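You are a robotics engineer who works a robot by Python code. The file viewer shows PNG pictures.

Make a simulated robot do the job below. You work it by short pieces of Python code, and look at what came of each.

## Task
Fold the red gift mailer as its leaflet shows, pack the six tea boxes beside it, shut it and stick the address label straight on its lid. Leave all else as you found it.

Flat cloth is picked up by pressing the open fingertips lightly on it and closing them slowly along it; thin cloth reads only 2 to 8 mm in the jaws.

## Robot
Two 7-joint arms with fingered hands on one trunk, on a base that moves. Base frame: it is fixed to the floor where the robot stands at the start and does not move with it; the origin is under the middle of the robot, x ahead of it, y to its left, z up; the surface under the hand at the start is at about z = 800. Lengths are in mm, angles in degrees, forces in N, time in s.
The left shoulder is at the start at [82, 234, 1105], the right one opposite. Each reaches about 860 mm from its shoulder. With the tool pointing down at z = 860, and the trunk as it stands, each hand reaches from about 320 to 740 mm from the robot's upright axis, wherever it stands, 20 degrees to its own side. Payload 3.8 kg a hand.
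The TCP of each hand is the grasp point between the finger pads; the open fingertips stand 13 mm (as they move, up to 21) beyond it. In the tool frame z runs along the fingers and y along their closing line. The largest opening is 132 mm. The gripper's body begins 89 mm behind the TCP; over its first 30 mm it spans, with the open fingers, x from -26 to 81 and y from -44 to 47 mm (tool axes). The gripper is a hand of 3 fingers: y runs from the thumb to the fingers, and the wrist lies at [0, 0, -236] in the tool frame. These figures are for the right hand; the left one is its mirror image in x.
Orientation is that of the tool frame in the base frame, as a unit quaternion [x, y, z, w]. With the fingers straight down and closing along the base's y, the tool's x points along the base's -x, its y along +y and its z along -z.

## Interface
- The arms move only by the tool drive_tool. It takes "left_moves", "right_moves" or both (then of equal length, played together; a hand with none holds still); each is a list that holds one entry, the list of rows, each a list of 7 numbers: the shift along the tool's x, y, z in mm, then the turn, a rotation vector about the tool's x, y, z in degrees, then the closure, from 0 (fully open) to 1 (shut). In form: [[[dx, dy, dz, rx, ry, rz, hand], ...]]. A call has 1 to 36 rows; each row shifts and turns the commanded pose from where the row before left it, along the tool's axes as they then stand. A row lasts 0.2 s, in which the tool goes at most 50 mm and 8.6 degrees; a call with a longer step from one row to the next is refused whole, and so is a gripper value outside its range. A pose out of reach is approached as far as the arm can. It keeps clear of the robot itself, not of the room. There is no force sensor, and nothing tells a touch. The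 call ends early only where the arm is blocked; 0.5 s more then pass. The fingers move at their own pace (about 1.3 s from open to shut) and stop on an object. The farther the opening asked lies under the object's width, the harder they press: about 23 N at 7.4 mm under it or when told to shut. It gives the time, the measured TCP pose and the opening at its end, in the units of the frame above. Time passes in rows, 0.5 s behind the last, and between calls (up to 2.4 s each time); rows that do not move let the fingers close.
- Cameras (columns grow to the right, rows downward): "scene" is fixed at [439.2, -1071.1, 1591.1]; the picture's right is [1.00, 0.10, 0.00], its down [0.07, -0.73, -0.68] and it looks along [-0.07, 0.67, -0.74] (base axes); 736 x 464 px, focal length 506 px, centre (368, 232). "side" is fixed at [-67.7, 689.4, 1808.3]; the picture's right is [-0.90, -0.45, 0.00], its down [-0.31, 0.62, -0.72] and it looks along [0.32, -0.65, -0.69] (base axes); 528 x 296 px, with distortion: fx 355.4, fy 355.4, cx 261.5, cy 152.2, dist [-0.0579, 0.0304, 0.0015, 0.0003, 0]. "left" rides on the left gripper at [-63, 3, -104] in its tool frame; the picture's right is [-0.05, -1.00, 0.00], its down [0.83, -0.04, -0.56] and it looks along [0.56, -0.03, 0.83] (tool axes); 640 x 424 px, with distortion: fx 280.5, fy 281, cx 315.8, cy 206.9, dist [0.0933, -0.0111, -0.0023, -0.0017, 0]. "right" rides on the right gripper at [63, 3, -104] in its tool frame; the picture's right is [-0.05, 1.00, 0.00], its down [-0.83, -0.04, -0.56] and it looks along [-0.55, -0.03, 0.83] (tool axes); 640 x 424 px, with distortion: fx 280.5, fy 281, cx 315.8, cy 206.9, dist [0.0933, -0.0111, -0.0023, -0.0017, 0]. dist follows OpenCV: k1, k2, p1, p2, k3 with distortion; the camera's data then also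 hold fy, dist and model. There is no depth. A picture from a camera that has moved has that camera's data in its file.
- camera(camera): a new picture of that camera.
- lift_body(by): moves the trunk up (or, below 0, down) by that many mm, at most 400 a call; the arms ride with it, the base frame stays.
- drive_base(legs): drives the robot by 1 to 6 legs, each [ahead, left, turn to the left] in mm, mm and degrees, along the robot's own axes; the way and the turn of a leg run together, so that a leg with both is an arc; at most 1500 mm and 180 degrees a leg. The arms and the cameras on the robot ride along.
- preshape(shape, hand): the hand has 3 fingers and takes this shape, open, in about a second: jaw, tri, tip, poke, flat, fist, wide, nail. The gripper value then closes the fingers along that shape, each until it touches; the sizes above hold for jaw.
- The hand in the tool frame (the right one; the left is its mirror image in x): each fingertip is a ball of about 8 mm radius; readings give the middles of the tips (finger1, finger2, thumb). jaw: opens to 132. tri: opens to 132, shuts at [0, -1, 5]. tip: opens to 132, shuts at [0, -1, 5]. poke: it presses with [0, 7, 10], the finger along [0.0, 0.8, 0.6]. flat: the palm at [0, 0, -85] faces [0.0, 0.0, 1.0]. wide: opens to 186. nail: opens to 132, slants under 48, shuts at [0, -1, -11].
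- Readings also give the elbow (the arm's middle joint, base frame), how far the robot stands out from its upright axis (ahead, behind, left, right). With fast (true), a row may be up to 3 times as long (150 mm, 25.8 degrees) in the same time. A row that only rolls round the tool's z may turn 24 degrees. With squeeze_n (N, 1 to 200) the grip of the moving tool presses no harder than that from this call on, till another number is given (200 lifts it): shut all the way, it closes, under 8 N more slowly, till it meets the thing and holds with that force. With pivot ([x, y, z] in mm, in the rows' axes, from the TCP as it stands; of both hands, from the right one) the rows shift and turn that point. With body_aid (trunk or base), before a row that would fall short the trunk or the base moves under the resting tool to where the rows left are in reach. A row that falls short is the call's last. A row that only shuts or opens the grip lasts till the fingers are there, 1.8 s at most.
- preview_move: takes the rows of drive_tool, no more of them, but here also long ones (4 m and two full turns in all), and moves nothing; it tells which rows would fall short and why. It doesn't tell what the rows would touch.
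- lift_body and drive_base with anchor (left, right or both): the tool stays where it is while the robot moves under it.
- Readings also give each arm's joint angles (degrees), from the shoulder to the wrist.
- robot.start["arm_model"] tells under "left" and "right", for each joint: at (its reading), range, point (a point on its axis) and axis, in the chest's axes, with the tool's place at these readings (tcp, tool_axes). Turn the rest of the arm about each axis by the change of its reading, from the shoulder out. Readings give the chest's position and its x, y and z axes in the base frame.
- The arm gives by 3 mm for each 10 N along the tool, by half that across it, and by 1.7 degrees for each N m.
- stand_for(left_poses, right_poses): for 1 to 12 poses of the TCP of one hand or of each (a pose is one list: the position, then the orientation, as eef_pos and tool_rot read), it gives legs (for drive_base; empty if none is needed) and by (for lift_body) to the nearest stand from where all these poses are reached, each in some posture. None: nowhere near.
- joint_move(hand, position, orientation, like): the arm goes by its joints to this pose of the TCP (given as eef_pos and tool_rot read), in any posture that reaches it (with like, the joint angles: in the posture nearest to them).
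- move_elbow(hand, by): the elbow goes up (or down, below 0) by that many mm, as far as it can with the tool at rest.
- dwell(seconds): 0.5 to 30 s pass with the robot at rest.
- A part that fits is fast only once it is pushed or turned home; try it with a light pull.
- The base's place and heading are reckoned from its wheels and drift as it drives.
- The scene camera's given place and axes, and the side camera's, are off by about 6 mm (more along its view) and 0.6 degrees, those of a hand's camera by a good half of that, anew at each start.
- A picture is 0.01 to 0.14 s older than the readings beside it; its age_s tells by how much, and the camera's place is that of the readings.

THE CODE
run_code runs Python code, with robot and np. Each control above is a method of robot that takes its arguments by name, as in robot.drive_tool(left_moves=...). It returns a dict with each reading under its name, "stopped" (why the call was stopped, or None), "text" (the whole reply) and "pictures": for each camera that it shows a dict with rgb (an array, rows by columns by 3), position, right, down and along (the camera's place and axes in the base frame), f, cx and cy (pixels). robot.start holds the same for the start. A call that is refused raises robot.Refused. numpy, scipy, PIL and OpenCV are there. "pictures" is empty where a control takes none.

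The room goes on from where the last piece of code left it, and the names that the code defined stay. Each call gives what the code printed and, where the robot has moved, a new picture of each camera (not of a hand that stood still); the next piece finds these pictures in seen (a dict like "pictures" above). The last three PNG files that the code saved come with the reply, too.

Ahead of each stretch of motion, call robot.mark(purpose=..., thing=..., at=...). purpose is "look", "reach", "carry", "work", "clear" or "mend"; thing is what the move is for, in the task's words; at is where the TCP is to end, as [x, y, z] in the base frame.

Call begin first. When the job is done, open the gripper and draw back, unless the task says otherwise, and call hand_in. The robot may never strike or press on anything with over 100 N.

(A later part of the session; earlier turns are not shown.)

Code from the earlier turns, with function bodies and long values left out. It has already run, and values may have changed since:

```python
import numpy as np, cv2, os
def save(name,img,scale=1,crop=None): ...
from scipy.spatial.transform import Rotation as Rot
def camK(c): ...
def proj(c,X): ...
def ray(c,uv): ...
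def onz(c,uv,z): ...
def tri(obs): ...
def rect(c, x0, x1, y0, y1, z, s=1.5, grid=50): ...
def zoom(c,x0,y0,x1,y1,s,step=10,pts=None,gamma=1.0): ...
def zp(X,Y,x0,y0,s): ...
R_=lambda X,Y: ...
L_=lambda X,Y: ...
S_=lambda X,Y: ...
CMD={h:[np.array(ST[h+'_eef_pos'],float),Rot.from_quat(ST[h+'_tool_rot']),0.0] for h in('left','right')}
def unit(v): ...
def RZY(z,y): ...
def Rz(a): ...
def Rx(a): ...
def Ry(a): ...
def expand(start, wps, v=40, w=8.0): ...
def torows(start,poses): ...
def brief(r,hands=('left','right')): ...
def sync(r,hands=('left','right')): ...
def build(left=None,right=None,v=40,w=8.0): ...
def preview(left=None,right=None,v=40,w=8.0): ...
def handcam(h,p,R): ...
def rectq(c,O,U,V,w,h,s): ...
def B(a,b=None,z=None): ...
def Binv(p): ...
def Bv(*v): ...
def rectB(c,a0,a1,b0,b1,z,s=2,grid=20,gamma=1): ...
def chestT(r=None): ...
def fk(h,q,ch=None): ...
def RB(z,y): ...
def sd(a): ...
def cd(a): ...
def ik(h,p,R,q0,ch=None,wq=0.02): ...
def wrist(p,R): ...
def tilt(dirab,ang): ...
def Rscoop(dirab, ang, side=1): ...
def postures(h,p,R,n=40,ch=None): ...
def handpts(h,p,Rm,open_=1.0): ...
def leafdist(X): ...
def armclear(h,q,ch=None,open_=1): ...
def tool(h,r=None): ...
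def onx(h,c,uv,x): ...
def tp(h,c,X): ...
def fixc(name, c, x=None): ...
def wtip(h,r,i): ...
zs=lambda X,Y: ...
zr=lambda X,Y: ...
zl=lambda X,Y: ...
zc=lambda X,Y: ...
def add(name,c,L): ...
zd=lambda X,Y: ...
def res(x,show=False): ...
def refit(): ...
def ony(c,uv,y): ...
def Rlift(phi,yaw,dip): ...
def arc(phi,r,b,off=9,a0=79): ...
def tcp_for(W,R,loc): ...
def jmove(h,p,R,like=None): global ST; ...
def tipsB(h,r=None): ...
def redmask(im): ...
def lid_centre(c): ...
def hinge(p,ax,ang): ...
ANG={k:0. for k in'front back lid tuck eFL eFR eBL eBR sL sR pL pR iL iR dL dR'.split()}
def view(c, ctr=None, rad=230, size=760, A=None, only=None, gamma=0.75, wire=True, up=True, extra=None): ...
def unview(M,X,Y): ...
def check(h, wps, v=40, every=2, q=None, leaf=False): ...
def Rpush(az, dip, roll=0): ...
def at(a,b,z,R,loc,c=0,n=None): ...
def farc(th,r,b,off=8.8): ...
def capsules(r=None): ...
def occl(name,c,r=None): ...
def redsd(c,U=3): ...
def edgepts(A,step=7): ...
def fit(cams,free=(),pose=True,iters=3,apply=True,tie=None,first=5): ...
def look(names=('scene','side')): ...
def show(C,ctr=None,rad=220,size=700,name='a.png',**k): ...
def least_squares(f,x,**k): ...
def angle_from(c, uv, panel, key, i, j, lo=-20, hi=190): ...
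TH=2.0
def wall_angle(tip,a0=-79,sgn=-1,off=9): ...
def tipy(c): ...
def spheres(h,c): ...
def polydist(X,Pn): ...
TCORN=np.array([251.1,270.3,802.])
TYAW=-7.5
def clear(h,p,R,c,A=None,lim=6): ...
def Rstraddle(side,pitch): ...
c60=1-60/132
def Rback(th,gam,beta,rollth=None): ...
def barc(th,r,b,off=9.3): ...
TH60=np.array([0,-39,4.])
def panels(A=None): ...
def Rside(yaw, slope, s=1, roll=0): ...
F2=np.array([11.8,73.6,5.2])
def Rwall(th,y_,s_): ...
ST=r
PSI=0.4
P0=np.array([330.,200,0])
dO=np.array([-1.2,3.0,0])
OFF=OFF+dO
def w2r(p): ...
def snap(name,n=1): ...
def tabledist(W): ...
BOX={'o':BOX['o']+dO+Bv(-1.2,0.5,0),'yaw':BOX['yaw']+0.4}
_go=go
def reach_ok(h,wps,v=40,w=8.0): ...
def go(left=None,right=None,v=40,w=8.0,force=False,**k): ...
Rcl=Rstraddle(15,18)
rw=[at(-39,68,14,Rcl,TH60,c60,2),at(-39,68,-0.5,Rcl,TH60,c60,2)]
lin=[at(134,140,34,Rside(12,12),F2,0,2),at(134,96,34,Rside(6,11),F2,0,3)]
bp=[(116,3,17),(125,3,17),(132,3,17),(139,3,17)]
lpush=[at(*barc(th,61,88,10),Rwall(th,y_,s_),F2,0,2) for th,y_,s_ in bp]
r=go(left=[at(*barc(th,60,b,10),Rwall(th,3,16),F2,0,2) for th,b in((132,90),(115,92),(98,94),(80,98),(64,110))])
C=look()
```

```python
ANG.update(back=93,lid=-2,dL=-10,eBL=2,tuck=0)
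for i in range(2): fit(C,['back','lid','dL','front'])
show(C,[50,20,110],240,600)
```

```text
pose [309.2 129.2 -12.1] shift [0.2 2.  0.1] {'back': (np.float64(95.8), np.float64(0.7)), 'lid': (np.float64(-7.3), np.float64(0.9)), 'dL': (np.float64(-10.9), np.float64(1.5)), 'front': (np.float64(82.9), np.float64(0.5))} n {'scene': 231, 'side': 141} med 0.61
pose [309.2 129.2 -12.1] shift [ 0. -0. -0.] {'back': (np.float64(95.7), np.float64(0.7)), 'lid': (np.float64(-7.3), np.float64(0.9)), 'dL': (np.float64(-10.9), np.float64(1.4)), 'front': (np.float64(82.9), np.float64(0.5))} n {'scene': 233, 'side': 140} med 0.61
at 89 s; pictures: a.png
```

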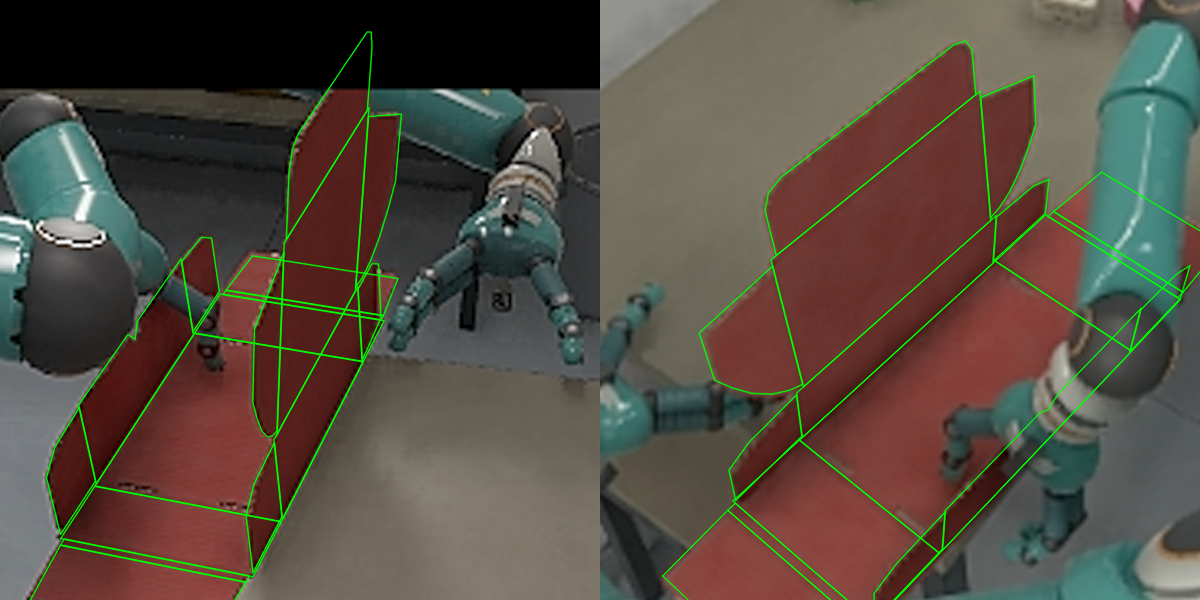

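```python
def frames(A=None):
    A={**ANG,**(A or {})}; h=TH/2; F={'base':np.eye(4)}
    F['front']=hinge([-79,0,h],[0,1,0],A['front']); F['back']=hinge([79,0,h],[0,-1,0],A['back'])
    F['lid']=F['back']@hinge([151.5,0,h],[0,-1,0],A['lid']); F['tuck']=F['lid']@hinge([307,0,h],[0,-1,0],A['tuck'])
    for s,n in((1,'L'),(-1,'R')):
        H=lambda b,k:hinge([0,s*b,h],[s,0,0],A[k+n])
        F['eF'+n]=F['front']@H(119.5,'eF'); F['eB'+n]=F['back']@H(119.5,'eB'); F['d'+n]=F['lid']@H(112,'d')
        F['s'+n]=H(122.5,'s'); F['p'+n]=F['s'+n]@H(195,'p'); F['i'+n]=F['p'+n]@H(203,'i')
    return F
def onp(name,a,b,off=9,**A):
    # a point off the outer face of a panel, by its place on the flat blank
    return (frames(A)[name]@[a,b,TH/2-off,1])[:3]
def audit(h,wps,As,lim=3):
    for w_,A in zip(wps,As):
        x=clear(h,w_[0],w_[1],w_[2],A,lim)
        if x: print({k:round(v) for k,v in (A or {}).items()},x)
ANG['back']=93
Re=Rside(0,27)
ths=(-8,15,40,65,90,112,125,134)
eb=[at(*onp('eBL',79+44,119.5+57,10 if t<70 else 9,eBL=t),Re,F2,0,1 if t<120 else 1) for t in ths]
ef=[at(*onp('eFL',-79-44,119.5+57,9,eFL=t),Re,F2,0,1) for t in ths]
l1=[at(108,165,46,Rside(2,22),F2,0,2)]+[eb[0][:3]+(1,)]+eb[1:]
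l2=[at(*onp('eBL',123,176,9,eBL=100),Re,F2,0,1),at(15,160,45,Re,F2,0,1),at(-15,205,45,Re,F2,0,2),at(-90,212,45,Re,F2,0,2),at(-102,192,44,Re,F2,0,1)]
audit('left',l1,[{}]+[{'eBL':max(0,t)} for t in ths]); print()
audit('left',l2,[{'eBL':100}]+[{'eBL':85}]*4); print()
audit('left',ef,[{'eBL':85,'eFL':max(0,t)} for t in ths])
rw=[at(-39,62,20,Rcl,TH60,c60,1),at(-36,-15,20,Rcl,TH60,c60,3),at(-36,-15,3,Rcl,TH60,c60,2)]
audit('right',rw,[{}]*3); print(reach_ok('left',l1+l2+ef),reach_ok('right',rw))
```

```text
{'eBL': 15} {'eBL': 'f2tip 0'}
{'eBL': 40} {'eBL': 'f2tip 0'}
{'eBL': 65} {'eBL': 'f2tip 1'}
{'eBL': 90} {'eBL': 'f2tip -0'}
{'eBL': 112} {'eBL': 'f2tip -0'}
{'eBL': 125} {'eBL': 'f2tip -0'}
{'eBL': 134} {'eBL': 'f2tip 0'}

{'eBL': 100} {'eBL': 'f2tip -0'}

{'eBL': 85, 'eFL': 0} {'eFL': 'f2m -2'}
{'eBL': 85, 'eFL': 15} {'eFL': 'f2d -3'}
{'eBL': 85, 'eFL': 40} {'eFL': 'f2tip 0'}
{'eBL': 85, 'eFL': 65} {'eFL': 'f2tip -0'}
{'eBL': 85, 'eFL': 90} {'eFL': 'f2tip -0'}
{'eBL': 85, 'eFL': 112} {'eFL': 'f2tip -0'}
{'eBL': 85, 'eFL': 125} {'eFL': 'f2tip -0'}
{'eBL': 85, 'eFL': 134} {'eFL': 'f2tip -0'}
{} {'base': 'thtip -9', 'front': 'cam -8', 'eFR': 'cam -2', 'table': 'thtip -7'}
True True
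at 89 s; pictures: none, as the robot has not moved
```

```python
Rcl=Rstraddle(6,18)
rw=[at(-39,62,20,Rstraddle(12,18),TH60,c60,1),at(-36,-15,20,Rcl,TH60,c60,2),at(-36,-15,3,Rcl,TH60,c60,2)]
audit('right',rw,[{}]*3)
robot.mark(purpose='work',thing='red gift mailer (fold the left ears in)',at=eb[-1][0].tolist())
l1=[at(108,165,46,Rside(2,22),F2,0,3)]+[eb[0][:3]+(2,)]+eb[1:]
r=go(left=l1,right=rw)
print(tipsB('left')); ANG['eBL']=133; c1=snap('left',2); im1=view(c1,[45,100,35],80,560)
r=go(left=l2[:2])
ANG['eBL']=85; C=look(); fit(C,['back','front','lid'])
save('a.png',np.hstack([im1,view(snap('left',2),[45,110,35],80,560),view(C['side'],[20,100,40],130,560)]))
```

```text
{} {'base': 'thtip -9', 'table': 'thtip -7'}
left pos [431.  202.9 835.8] err [ 0.7  1.1 -0.5] rot err [-0.1 -0.  -0.1] w 131.3 J [66.5, 72.4, -53.2, 83.7, -33.2, 61.4, -1.9] elb [231.6, 560.0, 1018.8]
right pos [232.2 129.7 802.4] err [-1.1  0.   5.7] rot err [-0.2 -1.1  0.2] w 59.4 J [108.0, 23.8, -85.2, 122.2, -120.1, 88.6, 123.2] elb [234.0, -161.0, 1065.9]
t 91.9 stopped None
[[ 29.6  98.7  21.2]
 [ 27.2  89.   43.2]
 [178.9  92.9  31.8]]
left pos [431.  276.4 838.8] err [-0.5 -0.4 -0. ] rot err [-0.1  0.1  0.1] w 131.9 J [61.5, 77.6, -49.8, 78.7, -29.1, 70.1, -8.7] elb [205.5, 584.3, 1029.2]
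t 93.4 stopped None
pose [310.2 130.4 -12. ] shift [1.  1.3 0.1] {'back': (np.float64(91.9), np.float64(0.6)), 'front': (np.float64(82.1), np.float64(0.5)), 'lid': (np.float64(-8.8), np.float64(0.8))} n {'scene': 230, 'side': 234} med 1.17
at 93 s; pictures: scene, right, left, side, a.png
```

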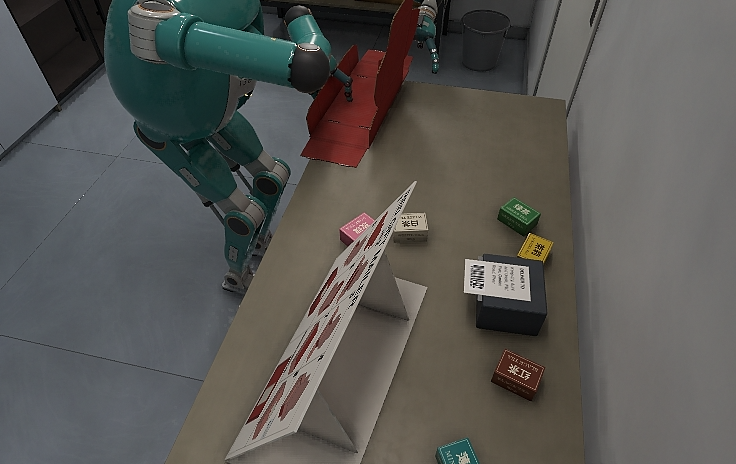

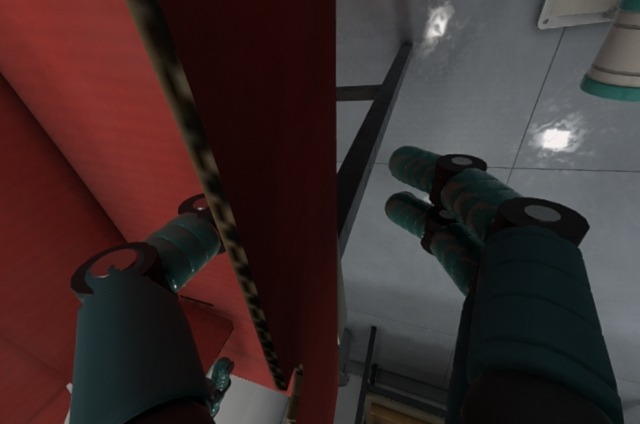

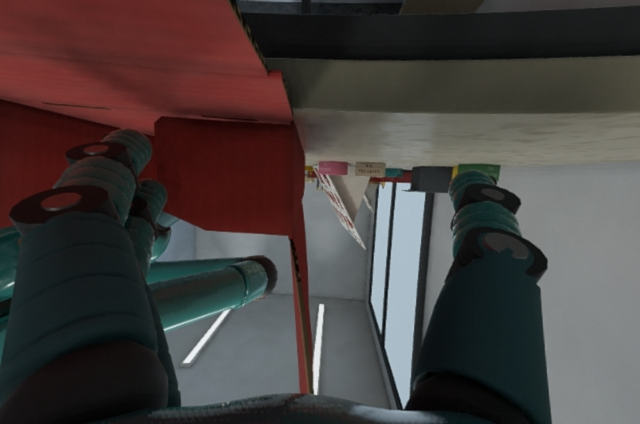

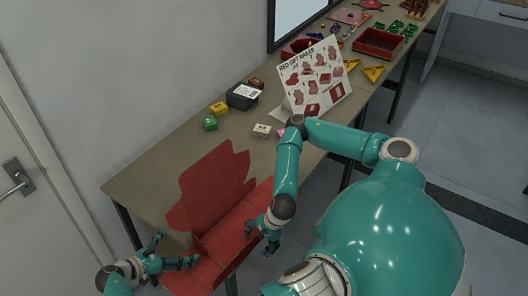

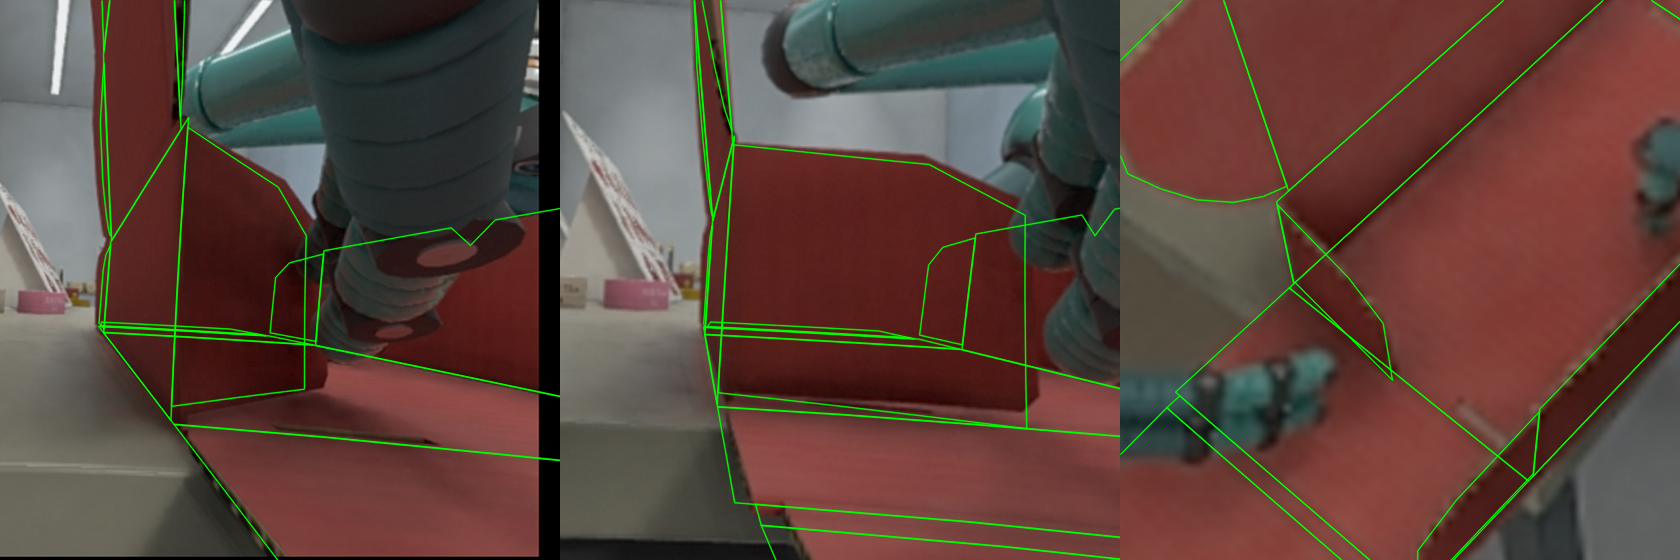

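```python
ANG['eBL']=91
ths=(-8,15,40,65,90,110,122,130)
ef=[at(*onp('eFL',-79-44,119.5+57,9,eFL=t),Re,F2,0,1) for t in ths]
l3=[at(-15,205,45,Re,F2,0,2),at(-90,214,45,Re,F2,0,2),at(-104,194,44,Re,F2,0,1)]+ef+[at(*onp('eFL',-123,176,9,eFL=100),Re,F2,0,1),at(-20,165,48,Re,F2,0,1)]
robot.mark(purpose='work',thing='red gift mailer (fold the left ears in)',at=ef[-1][0].tolist())
r=go(left=l3)
ANG['eFL']=85; C=look(); fit(C,['back','front','lid'])
save('a.png',np.hstack([view(snap('left',2),[-10,110,35],100,600),view(C['side'],[0,100,40],130,600)]))
```

```text
left pos [400.1 290.  843.2] err [ 1.  -0.3  1.4] rot err [-0.3  0.   0. ] w 132.0 J [56.6, 83.7, -49.3, 86.7, -25.4, 66.8, -11.2] elb [183.6, 607.5, 1051.6]
t 96.8 stopped None
pose [310.5 130.4 -12. ] shift [0.3 0.  0. ] {'back': (np.float64(92.1), np.float64(0.7)), 'front': (np.float64(81.5), np.float64(0.6)), 'lid': (np.float64(-8.9), np.float64(0.9))} n {'scene': 190, 'side': 220} med 1.05
at 97 s; pictures: scene, left, side, a.png
```

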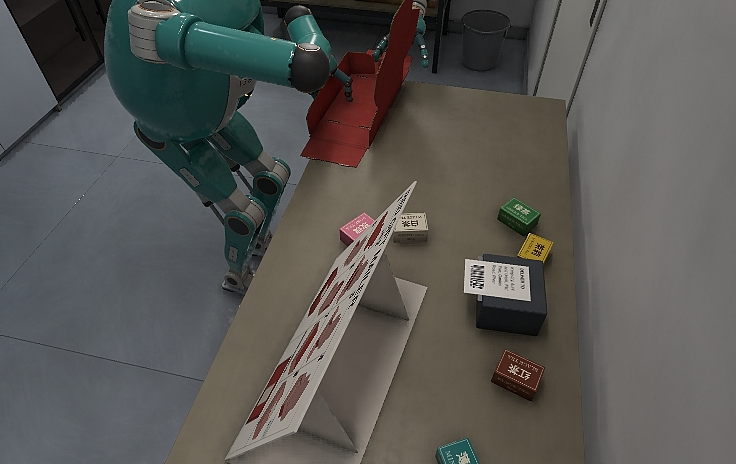

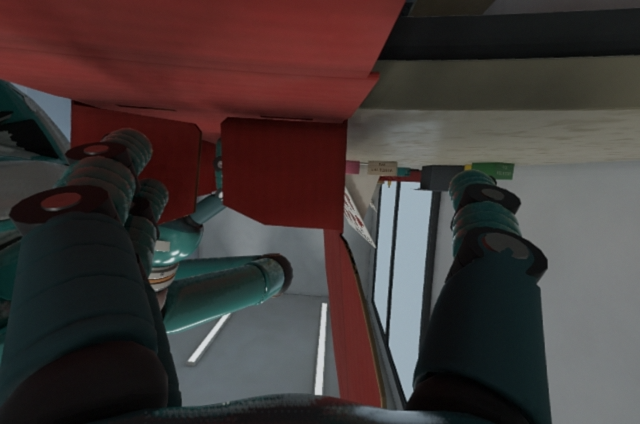

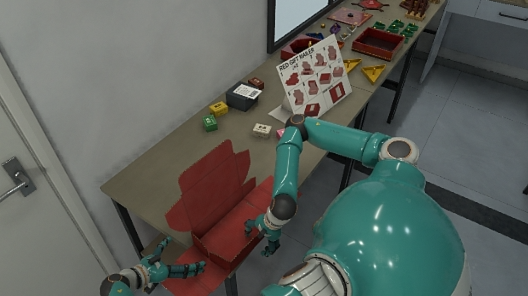

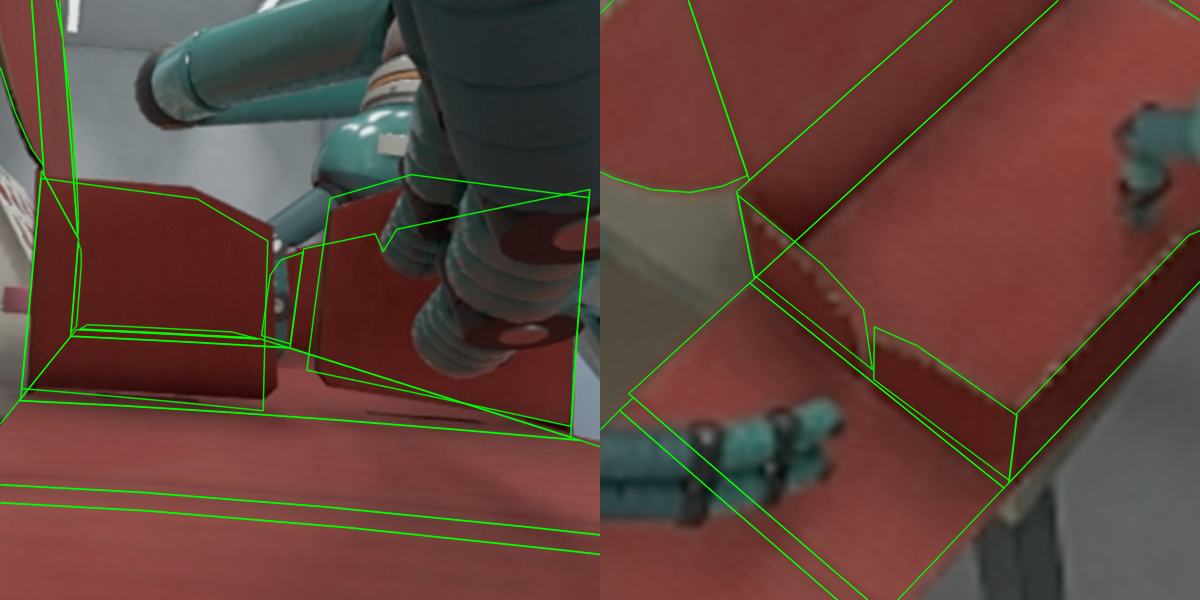

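```python
ANG.update(eFL=84,eBL=90,front=83,back=90.5,lid=-7)
def cw(w_): return 1-w_/132
def TH_(w_): return np.array([0,-(w_/2+9),4.])
def sweep(h,wps,A=None,lim=4,v=40):
    for i,(p,R,c) in enumerate(expand(CMD[h],wps,v)):
        x=clear(h,p,R,c,A,lim)
        if x: print(h,i,x)
Rr=Rside(0,27,-1)
RholdL=RB(tilt((0.3,-1),4),[-1,0,0])
lw=[(B(30,215,62),Rside(0,30),cw(125),2),(B(0,205,105),Rside(0,48),cw(100),3),(B(0,110,125),Rside(0,72),cw(92),3),(B(0,40,100),RholdL,cw(92),3),(B(0,32,30),RholdL,cw(92),2),(B(0,32,8),RholdL,cw(92),2)]
rw=[(CMD['right'][0]+[0,0,30],Rstraddle(8,12),c60,1),(B(-82,-40,104),Rstraddle(22,3),c60,3),(B(-128,-140,95),Rside(0,48,-1),cw(66),3),at(-112,-180,48,Rr,TH_(70),cw(70),4)]
ths=(-8,15,40,65,90,110,122,131)
efr=[at(*onp('eFR',-79-36,-119.5-57,10 if t<70 else 9,eFR=t),Rr,TH_(70),cw(70),1) for t in ths]
mid=[at(*onp('eFR',-115,-176,9,eFR=100),Rr,TH_(75),cw(75),1),at(-15,-165,38,Rr,TH_(100),cw(100),1),at(35,-208,38,Rr,TH_(132),0,2),at(88,-214,38,Rr,TH_(132),0,2),at(98,-194,37,Rr,TH_(132),0,1)]
ebr=[at(*onp('eBR',79+36,-119.5-57,9,eBR=t),Rr,TH_(132),0,1) for t in ths]
out=[at(*onp('eBR',115,-176,9,eBR=100),Rr,TH_(132),0,1),at(15,-165,40,Rr,TH_(132),0,1)]
sweep('left',lw); sweep('right',rw)
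audit('right',efr,[{'eFR':max(0,t)} for t in ths],0); audit('right',mid,[{'eFR':100}]+[{'eFR':85}]*4); audit('right',ebr,[{'eFR':85,'eBR':max(0,t)} for t in ths],0)
q=check('left',lw,every=4); q=check('right',rw+efr+mid+ebr+out,every=5,leaf=True)
```

```text
left 13 {'base': 'f1tip 2', 'table': 'f1tip 4'}
left 14 {'base': 'f1tip -9', 'table': 'f1tip -7'}
right 7 {'eFR': 'thtip 4'}
right 8 {'eFR': 'thd 3'}
{'eFR': 90} {'eFR': 'thtip -1'}
{'eFR': 110} {'eFR': 'thtip -1'}
{'eFR': 122} {'eFR': 'thtip -2'}
{'eFR': 131} {'eFR': 'thtip -2'}
{'eFR': 100} {'eFR': 'thtip -1'}
{'eFR': 85, 'eBR': 0} {'eBR': 'thm -2'}
{'eFR': 85, 'eBR': 15} {'eBR': 'thd -3'}
{'eFR': 85, 'eBR': 40} {'eBR': 'thtip -2'}
{'eFR': 85, 'eBR': 65} {'eBR': 'thtip -2'}
{'eFR': 85, 'eBR': 90} {'eBR': 'thtip -1'}
{'eFR': 85, 'eBR': 110} {'eBR': 'thtip -1'}
{'eFR': 85, 'eBR': 122} {'eBR': 'thtip -1'}
{'eFR': 85, 'eBR': 131} {'eBR': 'thtip -0'}
0 [ 55  88 -49  89 -24  68 -12] err 0.0 elb [ 174  616 1069] wr [435 515 966] 
4 [ 60 105 -46 108 -37  63   7] err 0.0 elb [ 135  630 1156] wr [ 386  486 1083] 
8 [ 92  80 -53 124 -78  83  66] err 0.0 elb [ 248  552 1119] wr [ 338  269 1149] 
12 [ 92  62 -65 122 -96  87  80] err 0.0 elb [ 297  477 1068] wr [ 316  178 1068] 
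14 [ 90  61 -66 122 -99  85  80] err 0.0 elb [ 296  476 1056] wr [ 316  178 1046] 
0 [ 108   28  -79  122 -111   86  117] err 0.0 elb [ 228 -187 1074] wr [ 179  108 1056] {'upper': 281, 'fore': 288, 'palm': 532, 'hand': 490}
5 [  56   22  -17  144 -110  115   88] err 0.9 elb [  84 -229  839] wr [ 147  -83 1093] {'upper': 253, 'fore': 260, 'palm': 423, 'hand': 402}
10 [ 11  35   5 144 -89  81  44] err 1.1 elb [-177 -297  818] wr [  77 -223  958] {'upper': 449, 'fore': 303, 'palm': 310, 'hand': 346}
15 [ 29  30  -5 131 -97  81  48] err 0.0 elb [ -71 -278  801] wr [ 170 -190  955] {'upper': 356, 'fore': 270, 'palm': 277, 'hand': 338}
20 [ 25  32   0 130 -92  82  43] err 0.0 elb [ -95 -292  807] wr [ 159 -225  949] {'upper': 373, 'fore': 247, 'palm': 254, 'hand': 310}
25 [ 38  34   2 110 -87  86  35] err 0.0 elb [ -23 -302  825] wr [ 248 -273  948] {'upper': 303, 'fore': 163, 'palm': 170, 'hand': 234}
30 [ 30  29  -5 127 -97  82  46] err 0.0 elb [ -60 -273  799] wr [ 187 -194  948] {'upper': 348, 'fore': 256, 'palm': 263, 'hand': 328}
35 [ 27  32   0 128 -92  83  43] err 0.0 elb [ -81 -289  806] wr [ 173 -228  951] {'upper': 361, 'fore': 238, 'palm': 245, 'hand': 302}
at 97 s; pictures: none, as the robot has not moved
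```

```python
F2R=np.array([-11.8,73.6,5.2])
rw=[(CMD['right'][0]+[0,0,34],Rstraddle(8,12),c60,1),(B(-76,-35,108),Rstraddle(22,3),c60,3),(B(-10,-190,118),Rside(0,48,-1),cw(90),4),(B(95,-240,75),Rr,0,3),at(96,-212,46,Rr,F2R,0,2),at(100,-192,45,Rr,F2R,0,1)]
ths=(-8,15,40,65,90,110,122,131)
ebr=[at(*onp('eBR',79+44,-119.5-57,10 if t<70 else 9,eBR=t),Rr,F2R,0,1) for t in ths]
mid=[at(*onp('eBR',123,-176,9,eBR=100),Rr,F2R,0,1),at(15,-160,45,Rr,F2R,0,1),at(-15,-205,45,Rr,F2R,0,2),at(-90,-214,45,Rr,F2R,0,2),at(-104,-194,44,Rr,F2R,0,1)]
efr=[at(*onp('eFR',-79-44,-119.5-57,9,eFR=t),Rr,F2R,0,1) for t in ths]
out=[at(*onp('eFR',-123,-176,9,eFR=100),Rr,F2R,0,1),at(-20,-165,48,Rr,F2R,0,1)]
lw[-1]=(B(0,32,7),RholdL,cw(92),2)
sweep('right',rw); audit('right',mid,[{'eBR':100}]+[{'eBR':88}]*4); audit('right',efr,[{'eBR':88,'eFR':max(0,t)} for t in ths],-1)
q=check('right',rw+ebr+mid+efr+out,every=6,leaf=True)
def handgap(lw,rw,v=40):
    ps,n=build(lw,rw,v); g=[]
    for (p,R,c),(p2,R2,c2) in zip(ps['left'],ps['right']):
        a,_=spheres('left',c);b,_=spheres('right',c2); A_=R.apply(a[:,:3])+p;B_=R2.apply(b[:,:3])+p2
        g.append((np.linalg.norm(A_[:,None]-B_[None],axis=2)-a[:,3][:,None]-b[:,3][None]).min())
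    return np.round(g)
print(handgap(lw,rw))
```

```text
{'eBR': 100} {'eBR': 'f2tip -0'}
{'eBR': 88, 'eFR': 0} {'eFR': 'f2m -2'}
{'eBR': 88, 'eFR': 15} {'eFR': 'f2d -3'}
0 [ 108   28  -79  122 -111   86  117] err 0.0 elb [ 229 -187 1076] wr [ 179  108 1060] {'upper': 282, 'fore': 289, 'palm': 533, 'hand': 491}
6 [ 84  73 -50 131 -81  60  75] err 0.0 elb [  68 -406 1076] wr [ 221 -150 1106] {'upper': 285, 'fore': 280, 'palm': 339, 'hand': 329}
12 [ 67  52 -32  70 -58  71  12] err 0.0 elb [  88 -354  951] wr [ 386 -328  947] {'upper': 223, 'fore': 76, 'palm': 84, 'hand': 189}
18 [ 60  53 -36  95 -67  56  28] err 0.0 elb [  62 -361  933] wr [ 331 -231  946] {'upper': 234, 'fore': 163, 'palm': 183, 'hand': 271}
24 [ 53  59 -30  99 -62  58  24] err 0.0 elb [  20 -389  941] wr [ 298 -279  946] {'upper': 266, 'fore': 138, 'palm': 145, 'hand': 222}
30 [ 43  66 -28 116 -64  49  29] err 0.0 elb [ -33 -412  951] wr [ 223 -257  947] {'upper': 311, 'fore': 188, 'palm': 195, 'hand': 256}
36 [ 58  54 -39 109 -76  48  41] err 0.0 elb [  50 -365  927] wr [ 283 -180  952] {'upper': 241, 'fore': 205, 'palm': 241, 'hand': 321}
38 [ 51  59 -30 105 -65  56  28] err 0.0 elb [  14 -389  935] wr [ 283 -258  949] {'upper': 269, 'fore': 162, 'palm': 170, 'hand': 244}
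[185. 210. 210. 211. 241. 246. 251. 258. 253. 251. 252. 240. 230. 211.
 212.]
at 97 s; pictures: none, as the robot has not moved
```

```python
robot.mark(purpose='reach',thing='red gift mailer (right ears)',at=rw[-1][0].tolist())
r=go(left=lw,right=rw)
print(tipsB('left'),tipsB('right'))
o0=BOX['o'].copy(); C=look(); fit(C,['back','front'])
if not r['bad'] and np.linalg.norm(BOX['o']-o0)<4:
    robot.mark(purpose='work',thing='red gift mailer (fold the right ears in)',at=efr[-1][0].tolist())
    r=go(right=ebr+mid+efr+out)
    ANG.update(eFR=85,eBR=88); C=look(); fit(C,['back','front','lid'])
save('a.png',np.hstack([view(snap('right',2),[-10,-110,35],100,600),view(C['scene'],[0,-60,40],170,600)]))
```

```text
left pos [318.5 161.4 815.6] err [ 1.3 -0.3  6.6] rot err [ 0.5  0.9 -0.3] w 88.6 J [88.8, 60.0, -63.7, 120.3, -97.7, 87.6, 78.4] elb [296.3, 473.5, 1052.5]
right pos [ 438.7 -103.8  837.7] err [ 0.5 -0.5 -1.1] rot err [-0.1  0.2  0.2] w 131.5 J [72.0, 53.8, -44.4, 69.7, -50.2, 65.3, 9.4] elb [103.7, -354.1, 974.4]
t 100.3 stopped None
[[-53.   44.1   8.6]
 [-52.7  20.8   9.1]
 [ 56.7  31.4  10.6]] [[  99.8 -204.2   23.2]
 [ 100.4 -192.8   43.7]
 [ 249.5 -198.2   34.2]]
pose [309.9 127.9 -12.1] shift [-0.6 -2.5 -0.1] {'back': (np.float64(90.5), np.float64(0.1)), 'front': (np.float64(82.9), np.float64(0.4))} n {'scene': 189, 'side': 143} med 1.07
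right pos [327.2 -51.3 841.4] err [ 0.7  0.6 -0.4] rot err [0.  0.1 0.2] w 131.5 J [59.6, 67.0, -44.7, 104.8, -53.5, 46.3, 21.2] elb [23.2, -409.2, 985.0]
t 105.8 stopped None
pose [309.6 128.5 -12.2] shift [-0.3  0.6 -0. ] {'back': (np.float64(90.3), np.float64(0.6)), 'front': (np.float64(82.8), np.float64(0.4)), 'lid': (np.float64(-6.0), np.float64(0.8))} n {'scene': 199, 'side': 160} med 0.93
at 106 s; pictures: scene, right, left, side, a.png
```

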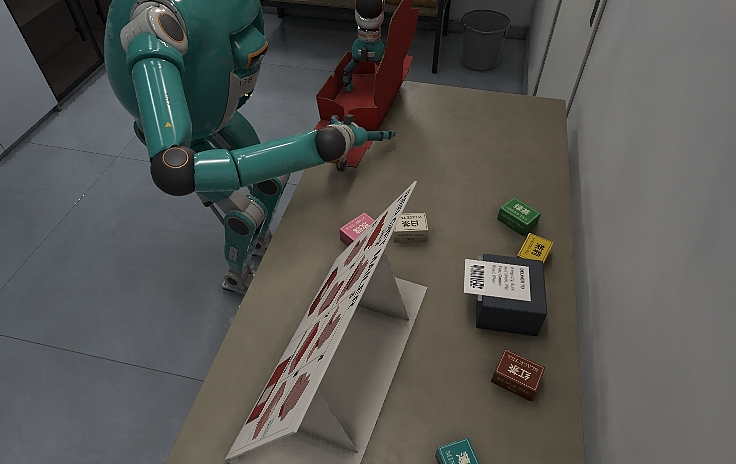

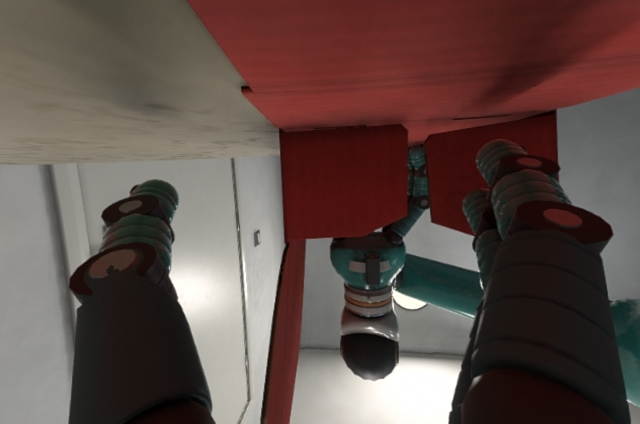

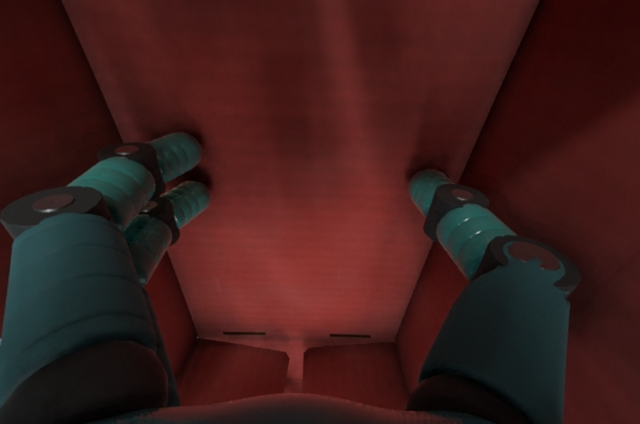

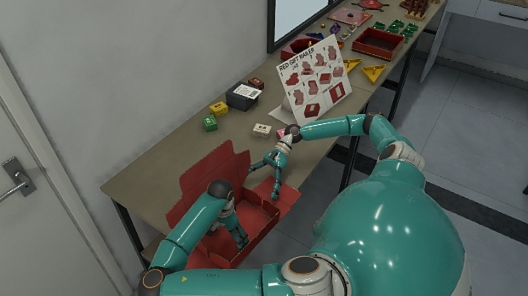

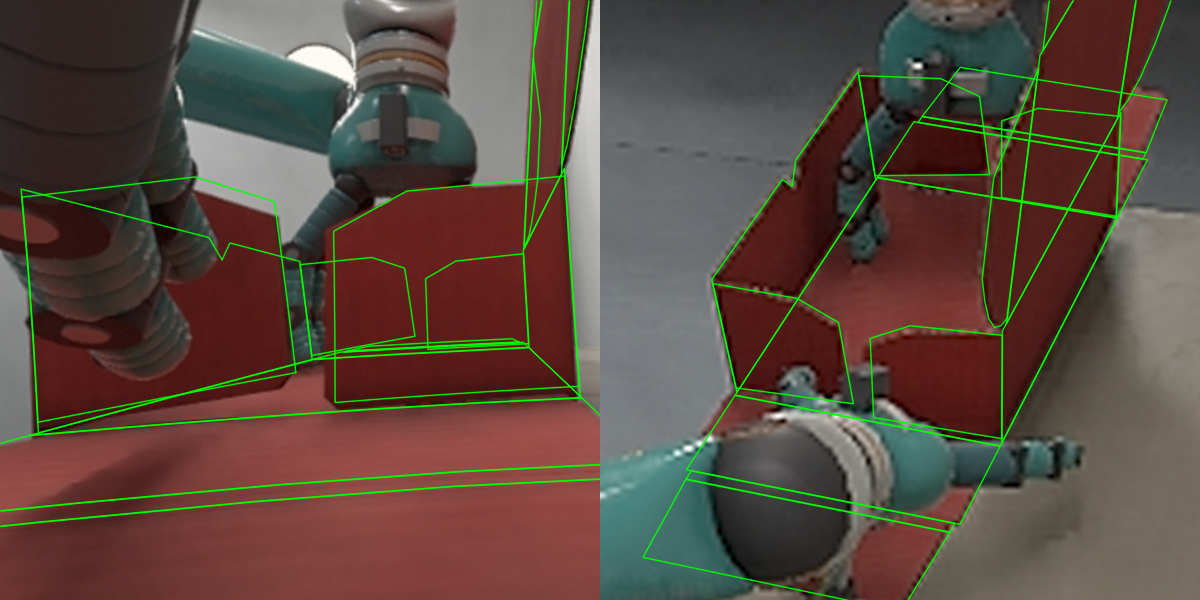

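```python
ANG.update(eFR=85,eBR=86,front=83.5,back=90)
def slerp(Ra,Rb,t): return Ra*Rot.from_rotvec((Ra.inv()*Rb).as_rotvec()*t)
def Rpinch(s,t): return RB([0,-s*sd(t),-cd(t)],[0,s,0])
def sideA(n,th,phi): return {'s'+n:th,'p'+n:phi/2,'i'+n:phi/2}
def flap(s,th,phi,a,rho,R,w_,n=1,off=9.5):
    nm='L' if s>0 else 'R'
    return at(*onp('i'+nm,a,s*(203+rho),off,**sideA(nm,th,phi)),R,TH_(w_),cw(w_),n)
R0=Rside(0,15,-1)
app=[at(60,-235,45,Rside(0,22,-1),TH_(132),0,2),at(-50,-292,30,R0,TH_(132),0,4),at(-63,-293,-11,R0,TH_(132),0,2),at(-63,-264,-11,R0,TH_(132),0,2)]
LP=[(4,-63,0,132),(12,-62,0.04,128),(22,-55,0.14,112),(34,-45,0.3,96),(47,-36,0.48,82),(60,-28,0.66,74),(72,-20,0.82,72),(82,-16,0.93,72),(90,-15,1,72)]
lift=[flap(-1,th,0,a,59,slerp(R0,Rpinch(-1,32),t),w_,2) for th,a,t,w_ in LP]
FP=[(20,30,72),(42,27,72),(64,22,72),(85,16,72),(103,11,68),(120,7,58),(136,4,48),(151,2,37),(165,0,25),(176,0,15)]
fold=[flap(-1,91,phi,-15,57,Rpinch(-1,t),w_,2) for phi,t,w_ in FP]
sweep('right',app)
audit('right',lift,[sideA('R',l[0],0) for l in LP],4); audit('right',fold,[sideA('R',91,f[0]) for f in FP],8)
for w_ in fold: print(Binv(w_[0]).round(),Binv(w_[0]+w_[1].apply([0,66*(1-w_[2])+8,5])).round(),end=' | ')
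q=check('right',app+lift+fold,every=5,leaf=True)
print(handgap([(None,None,None,1)],app+lift+fold).min())
```

```text
right 2 {'table': 'cam 1'}
right 9 {'iR': 'thd -1'}
{'sR': 4, 'pR': 0, 'iR': 0} {'iR': 'thd -3'}
{'sR': 12, 'pR': 0, 'iR': 0} {'iR': 'thd -1'}
{'sR': 22, 'pR': 0, 'iR': 0} {'iR': 'thd 0'}
{'sR': 34, 'pR': 0, 'iR': 0} {'iR': 'thtip 1'}
{'sR': 47, 'pR': 0, 'iR': 0} {'iR': 'thtip 1'}
{'sR': 60, 'pR': 0, 'iR': 0} {'iR': 'thtip 1'}
{'sR': 72, 'pR': 0, 'iR': 0} {'iR': 'thtip 1'}
{'sR': 82, 'pR': 0, 'iR': 0} {'iR': 'thtip 1'}
{'sR': 90, 'pR': 0, 'iR': 0} {'iR': 'thtip 1'}
{'sR': 91, 'pR': 10, 'iR': 10} {'iR': 'thtip 0'}
{'sR': 91, 'pR': 21, 'iR': 21} {'iR': 'thtip -0'}
{'sR': 91, 'pR': 32, 'iR': 32} {'iR': 'thtip -1'}
{'sR': 91, 'pR': 42, 'iR': 42} {'iR': 'thtip -1'}
{'sR': 91, 'pR': 52, 'iR': 52} {'eFR': 'f2tip 7', 'iR': 'thtip -1'}
{'sR': 91, 'pR': 60, 'iR': 60} {'eFR': 'f2tip 1', 'eBR': 'f1tip 3', 'sR': 'f1tip 4', 'iR': 'thtip -1'}
{'sR': 91, 'pR': 68, 'iR': 68} {'eFR': 'f2tip -1', 'eBR': 'f1tip 2', 'sR': 'f2tip 2', 'iR': 'thtip -1'}
{'sR': 91, 'pR': 76, 'iR': 76} {'eFR': 'f1tip -2', 'eBR': 'f1tip 1', 'sR': 'f1tip 1', 'iR': 'thtip -1'}
{'sR': 91, 'pR': 82, 'iR': 82} {'eFR': 'f1tip -2', 'eBR': 'f1tip 1', 'sR': 'f1tip 1', 'iR': 'thtip -1'}
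{'sR': 91, 'pR': 88, 'iR': 88} {'base': 'thtip 6', 'eFR': 'f1tip -2', 'eBR': 'f1tip 2', 'sR': 'f1tip 1', 'iR': 'thtip -1', 'table': 'f1tip 8'}
[ -15. -149.  119.] [ -15. -185.   93.] | [ -15. -128.  112.] [ -15. -165.   88.] | [ -15. -112.  100.] [ -15. -151.   79.] | [ -15. -104.   84.] [ -15. -145.   67.] | [ -15. -100.   70.] [ -15. -141.   57.] | [-15. -99.  55.] [ -15. -135.   46.] | [ -15. -101.   43.] [ -15. -133.   36.] | [ -15. -106.   33.] [ -15. -132.   27.] | [ -15. -112.   25.] [ -15. -132.   20.] | [ -15. -117.   21.] [ -15. -133.   16.] | 0 [ 49  73 -38 111 -47  46  14] err 0.0 elb [ -20 -425  991] wr [ 240 -287  943] {'upper': 315, 'fore': 154, 'palm': 161, 'hand': 227}
5 [ -3  72  -1 121 -37  57  -9] err 0.0 elb [-200 -421  987] wr [  77 -357  894] {'upper': 471, 'fore': 213, 'palm': 220, 'hand': 254}
10 [  0  68  -9 121 -43  53  -9] err 0.0 elb [-198 -411  960] wr [  70 -327  859] {'upper': 463, 'fore': 220, 'palm': 227, 'hand': 287}
15 [  7  74  -6 124 -45  56  -9] err 0.0 elb [-167 -428  983] wr [ 108 -329  918] {'upper': 438, 'fore': 208, 'palm': 215, 'hand': 252}
20 [ 31  76 -11 124 -58  65 -11] err 0.0 elb [ -81 -437  998] wr [ 183 -296 1012] {'upper': 367, 'fore': 211, 'palm': 218, 'hand': 231}
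25 [ 58  70 -22 126 -74  76 -13] err 0.0 elb [  17 -417 1002] wr [ 224 -220 1093] {'upper': 291, 'fore': 259, 'palm': 279, 'hand': 276}
30 [ 74  60 -31 127 -87  83 -12] err 0.0 elb [  91 -379 1008] wr [ 235 -144 1124] {'upper': 240, 'fore': 247, 'palm': 344, 'hand': 338}
35 [ 84  49 -43 123 -95  91  -3] err 0.0 elb [ 151 -323 1010] wr [ 253  -65 1121] {'upper': 212, 'fore': 219, 'palm': 405, 'hand': 390}
40 [  90   40  -53  117 -100   98    1] err 0.0 elb [ 185 -277 1014] wr [ 266   -2 1098] {'upper': 216, 'fore': 223, 'palm': 435, 'hand': 394}
45 [  91   38  -58  114 -102  101    2] err 0.0 elb [ 191 -261 1009] wr [ 271   20 1071] {'upper': 220, 'fore': 227, 'palm': 433, 'hand': 384}
49 [  90   38  -60  114 -103  102    2] err 0.0 elb [ 188 -265 1006] wr [ 270   17 1060] {'upper': 218, 'fore': 225, 'palm': 423, 'hand': 373}
47.0
at 106 s; pictures: none, as the robot has not moved
```

```python
app=[at(60,-235,50,Rside(0,27,-1),TH_(132),0,3),at(-45,-290,44,Rside(0,25,-1),TH_(132),0,3),at(-63,-294,-11,R0,TH_(132),0,3),at(-63,-264,-11,R0,TH_(132),0,2)]
sweep('right',app,lim=6)
robot.mark(purpose='work',thing='red gift mailer (raise the right side wall)',at=lift[-1][0].tolist())
r=go(right=app+lift,squeeze_n=200)
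ANG.update(sR=89,pR=2,iR=2,eFR=89,eBR=89); C=look(); fit(C,['back','front','sR','pR'])
print(tipsB('right'),tipsB('left'))
save('a.png',np.hstack([view(snap('left',2),[0,-120,45],110,600,gamma=0.6),view(C['scene'],[0,-90,60],150,600)]))
```

```text
right 7 {'table': 'thtip 4'}
right 9 {'iR': 'thtip 4'}
right 10 {'iR': 'thd -1', 'table': 'thtip 5'}
right pos [258.3 -36.7 922.4] err [-0.4  0.   0.4] rot err [ 0.1 -0.   0.1] w 74.0 J [77.7, 68.8, -39.0, 127.8, -81.9, 73.5, -15.6] elb [72.3, -399.9, 1049.5]
t 112.5 stopped None
pose [308.8 128.4 -12.3] shift [-0.8 -0.1 -0.1] {'back': (np.float64(85.9), np.float64(0.1)), 'front': (np.float64(81.8), np.float64(0.9)), 'sR': (np.float64(82.5), np.float64(0.9)), 'pR': (np.float64(16.4), np.float64(1.8))} n {'scene': 209, 'side': 193} med 1.17
[[  -2.2 -206.7   93.2]
 [ -25.8 -206.9   92.7]
 [ -13.5 -130.6  142.1]] [[-50.8  45.    9.9]
 [-50.6  22.2  11.1]
 [ 58.8  32.9  11.1]]
at 113 s; pictures: scene, right, side, a.png
```

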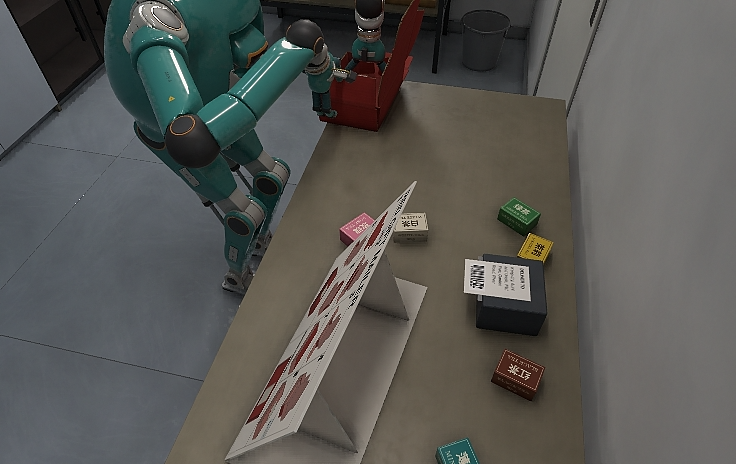

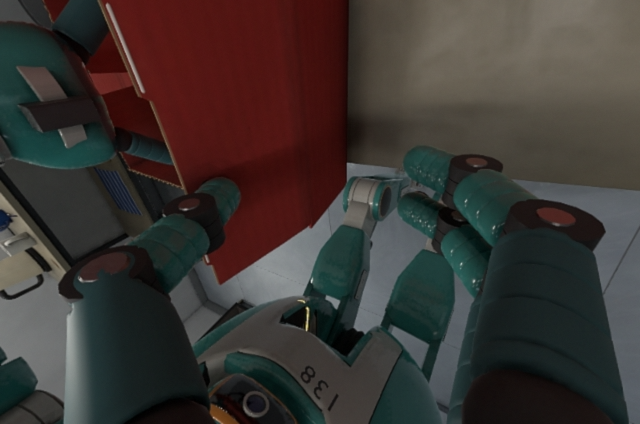

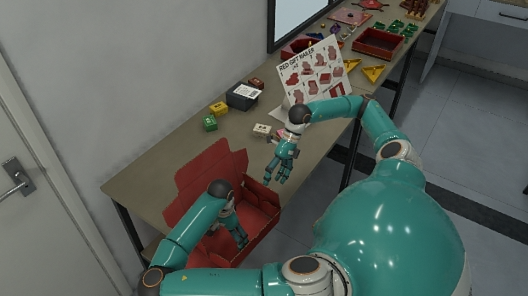

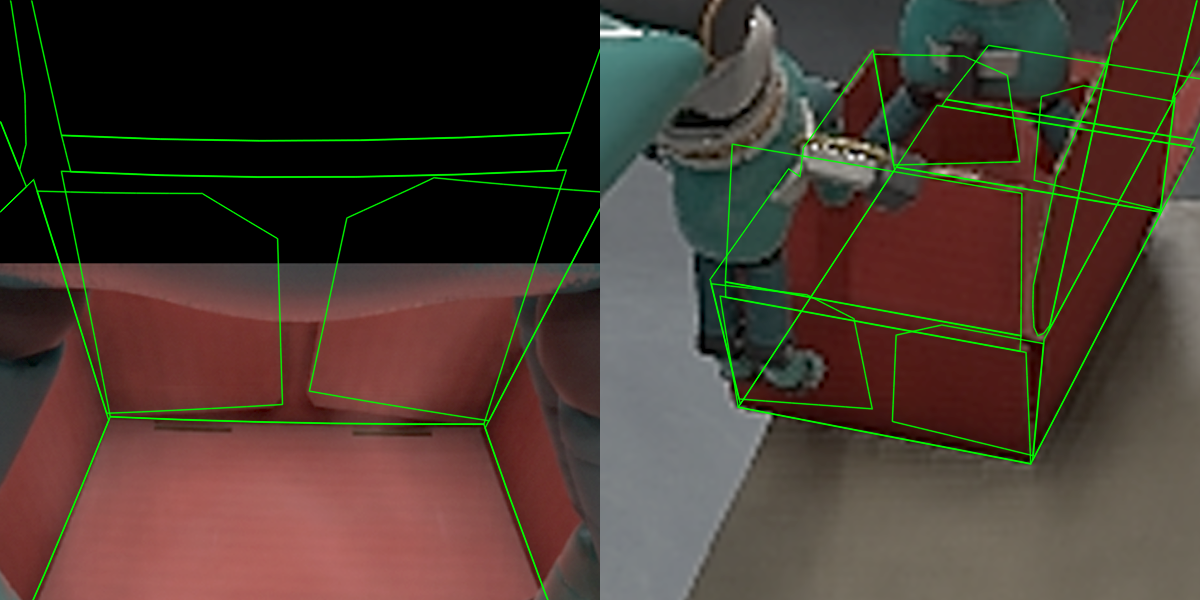

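```python
robot.mark(purpose='work',thing='red gift mailer (roll the right wall over the ears)',at=fold[-1][0].tolist())
r=go(right=fold[:4])
ANG.update(sR=88,pR=45,iR=42); C=look(); fit(C,['back','front','sR'])
print(tipsB('right'))
save('a.png',np.hstack([view(snap('right',2),[-10,-110,60],80,600,gamma=0.6),view(C['side'],[0,-90,60],130,600)]))
```

```text
right pos [273.3  29.5 886.6] err [ 0.2 -0.6  0.4] rot err [-0.1 -0.1 -0. ] w 73.6 J [93.3, 48.7, -55.2, 120.2, -93.8, 87.2, 0.0] elb [168.6, -309.0, 1048.4]
t 114.7 stopped None
pose [308.4 128.1 -12.4] shift [-0.4 -0.3 -0.1] {'back': (np.float64(85.8), np.float64(0.1)), 'front': (np.float64(83.9), np.float64(0.6)), 'sR': (np.float64(88.0), np.float64(0.5))} n {'scene': 234, 'side': 191} med 1.08
[[  -1.1 -144.7   68.2]
 [ -24.7 -145.    67.6]
 [ -12.4  -57.9   93.9]]
at 115 s; pictures: scene, right, side, a.png
```

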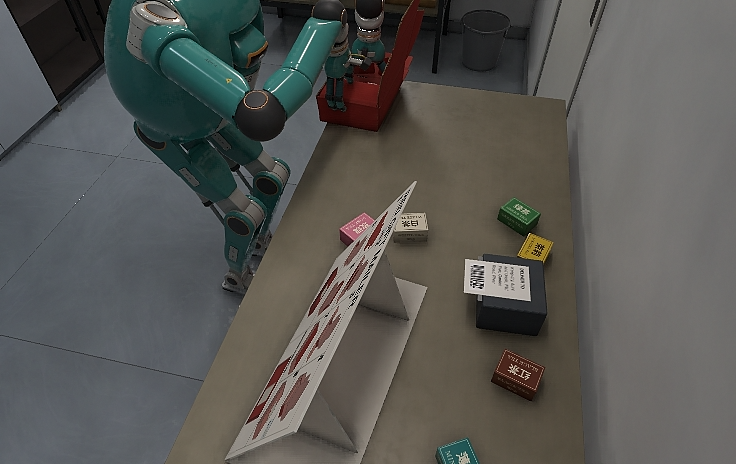

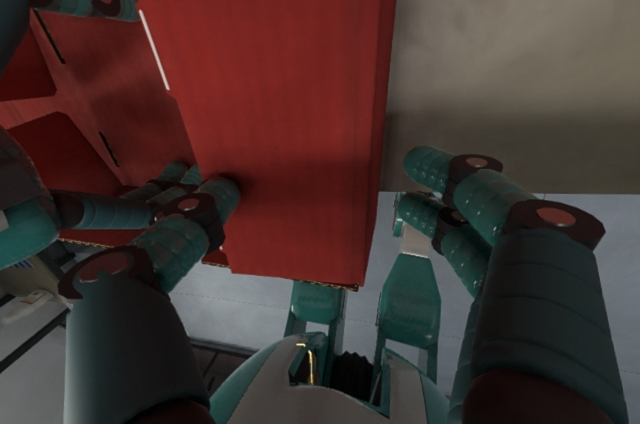

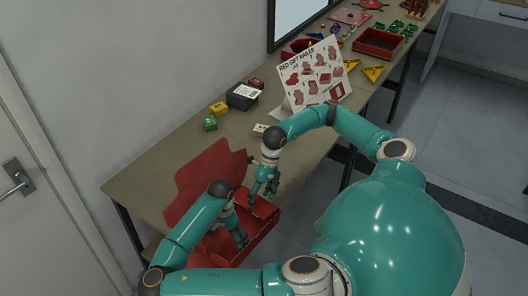

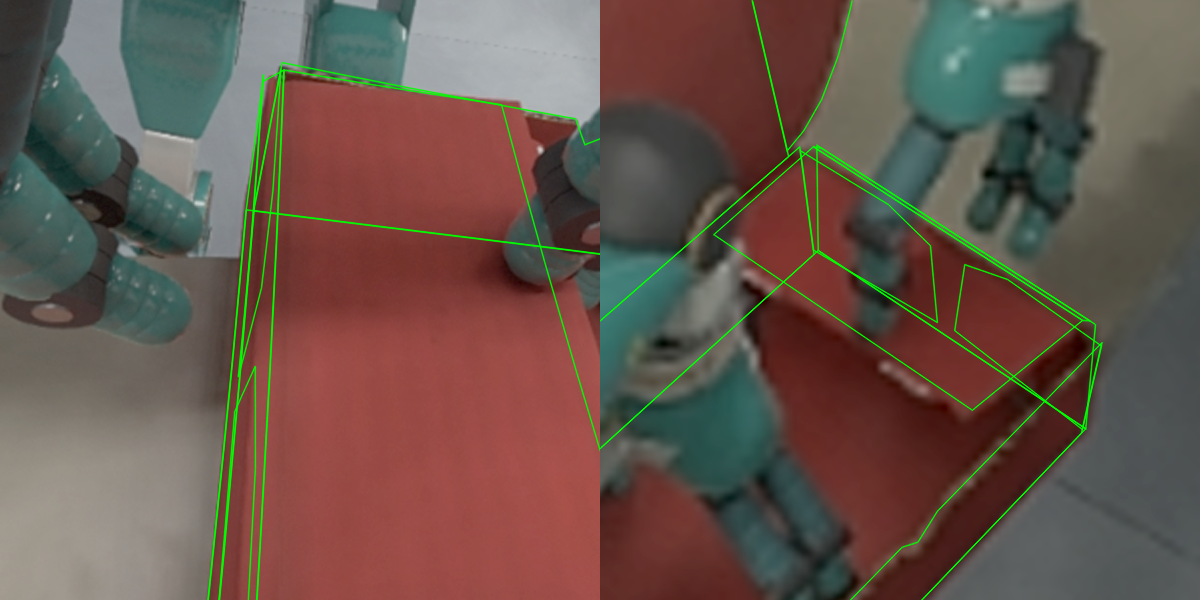

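```python
r=go(right=fold[4:9])
print(ST['right_width'],tipsB('right')); ANG.update(sR=90,pR=84,iR=82); c1=snap('left',2); c2=snap('right',2)
im1=view(c1,[0,-110,15],90,560,gamma=0.55,wire=False)
save('a.png',np.hstack([im1,view(c2,[-10,-105,30],80,560,gamma=0.55)]))
```

```text
right pos [271.6  24.1 827. ] err [ 0.2  1.7 -0.4] rot err [ 0.1  0.1 -0.1] w 36.8 J [96.5, 40.0, -66.4, 113.1, -99.0, 95.5, 3.1] elb [198.8, -263.8, 1039.6]
t 117.2 stopped None
36.8 [[  -1.5 -134.1   19.5]
 [ -26.1 -133.4   19.9]
 [ -13.4  -81.3   21.2]]
at 117 s; pictures: scene, right, side, a.png
```

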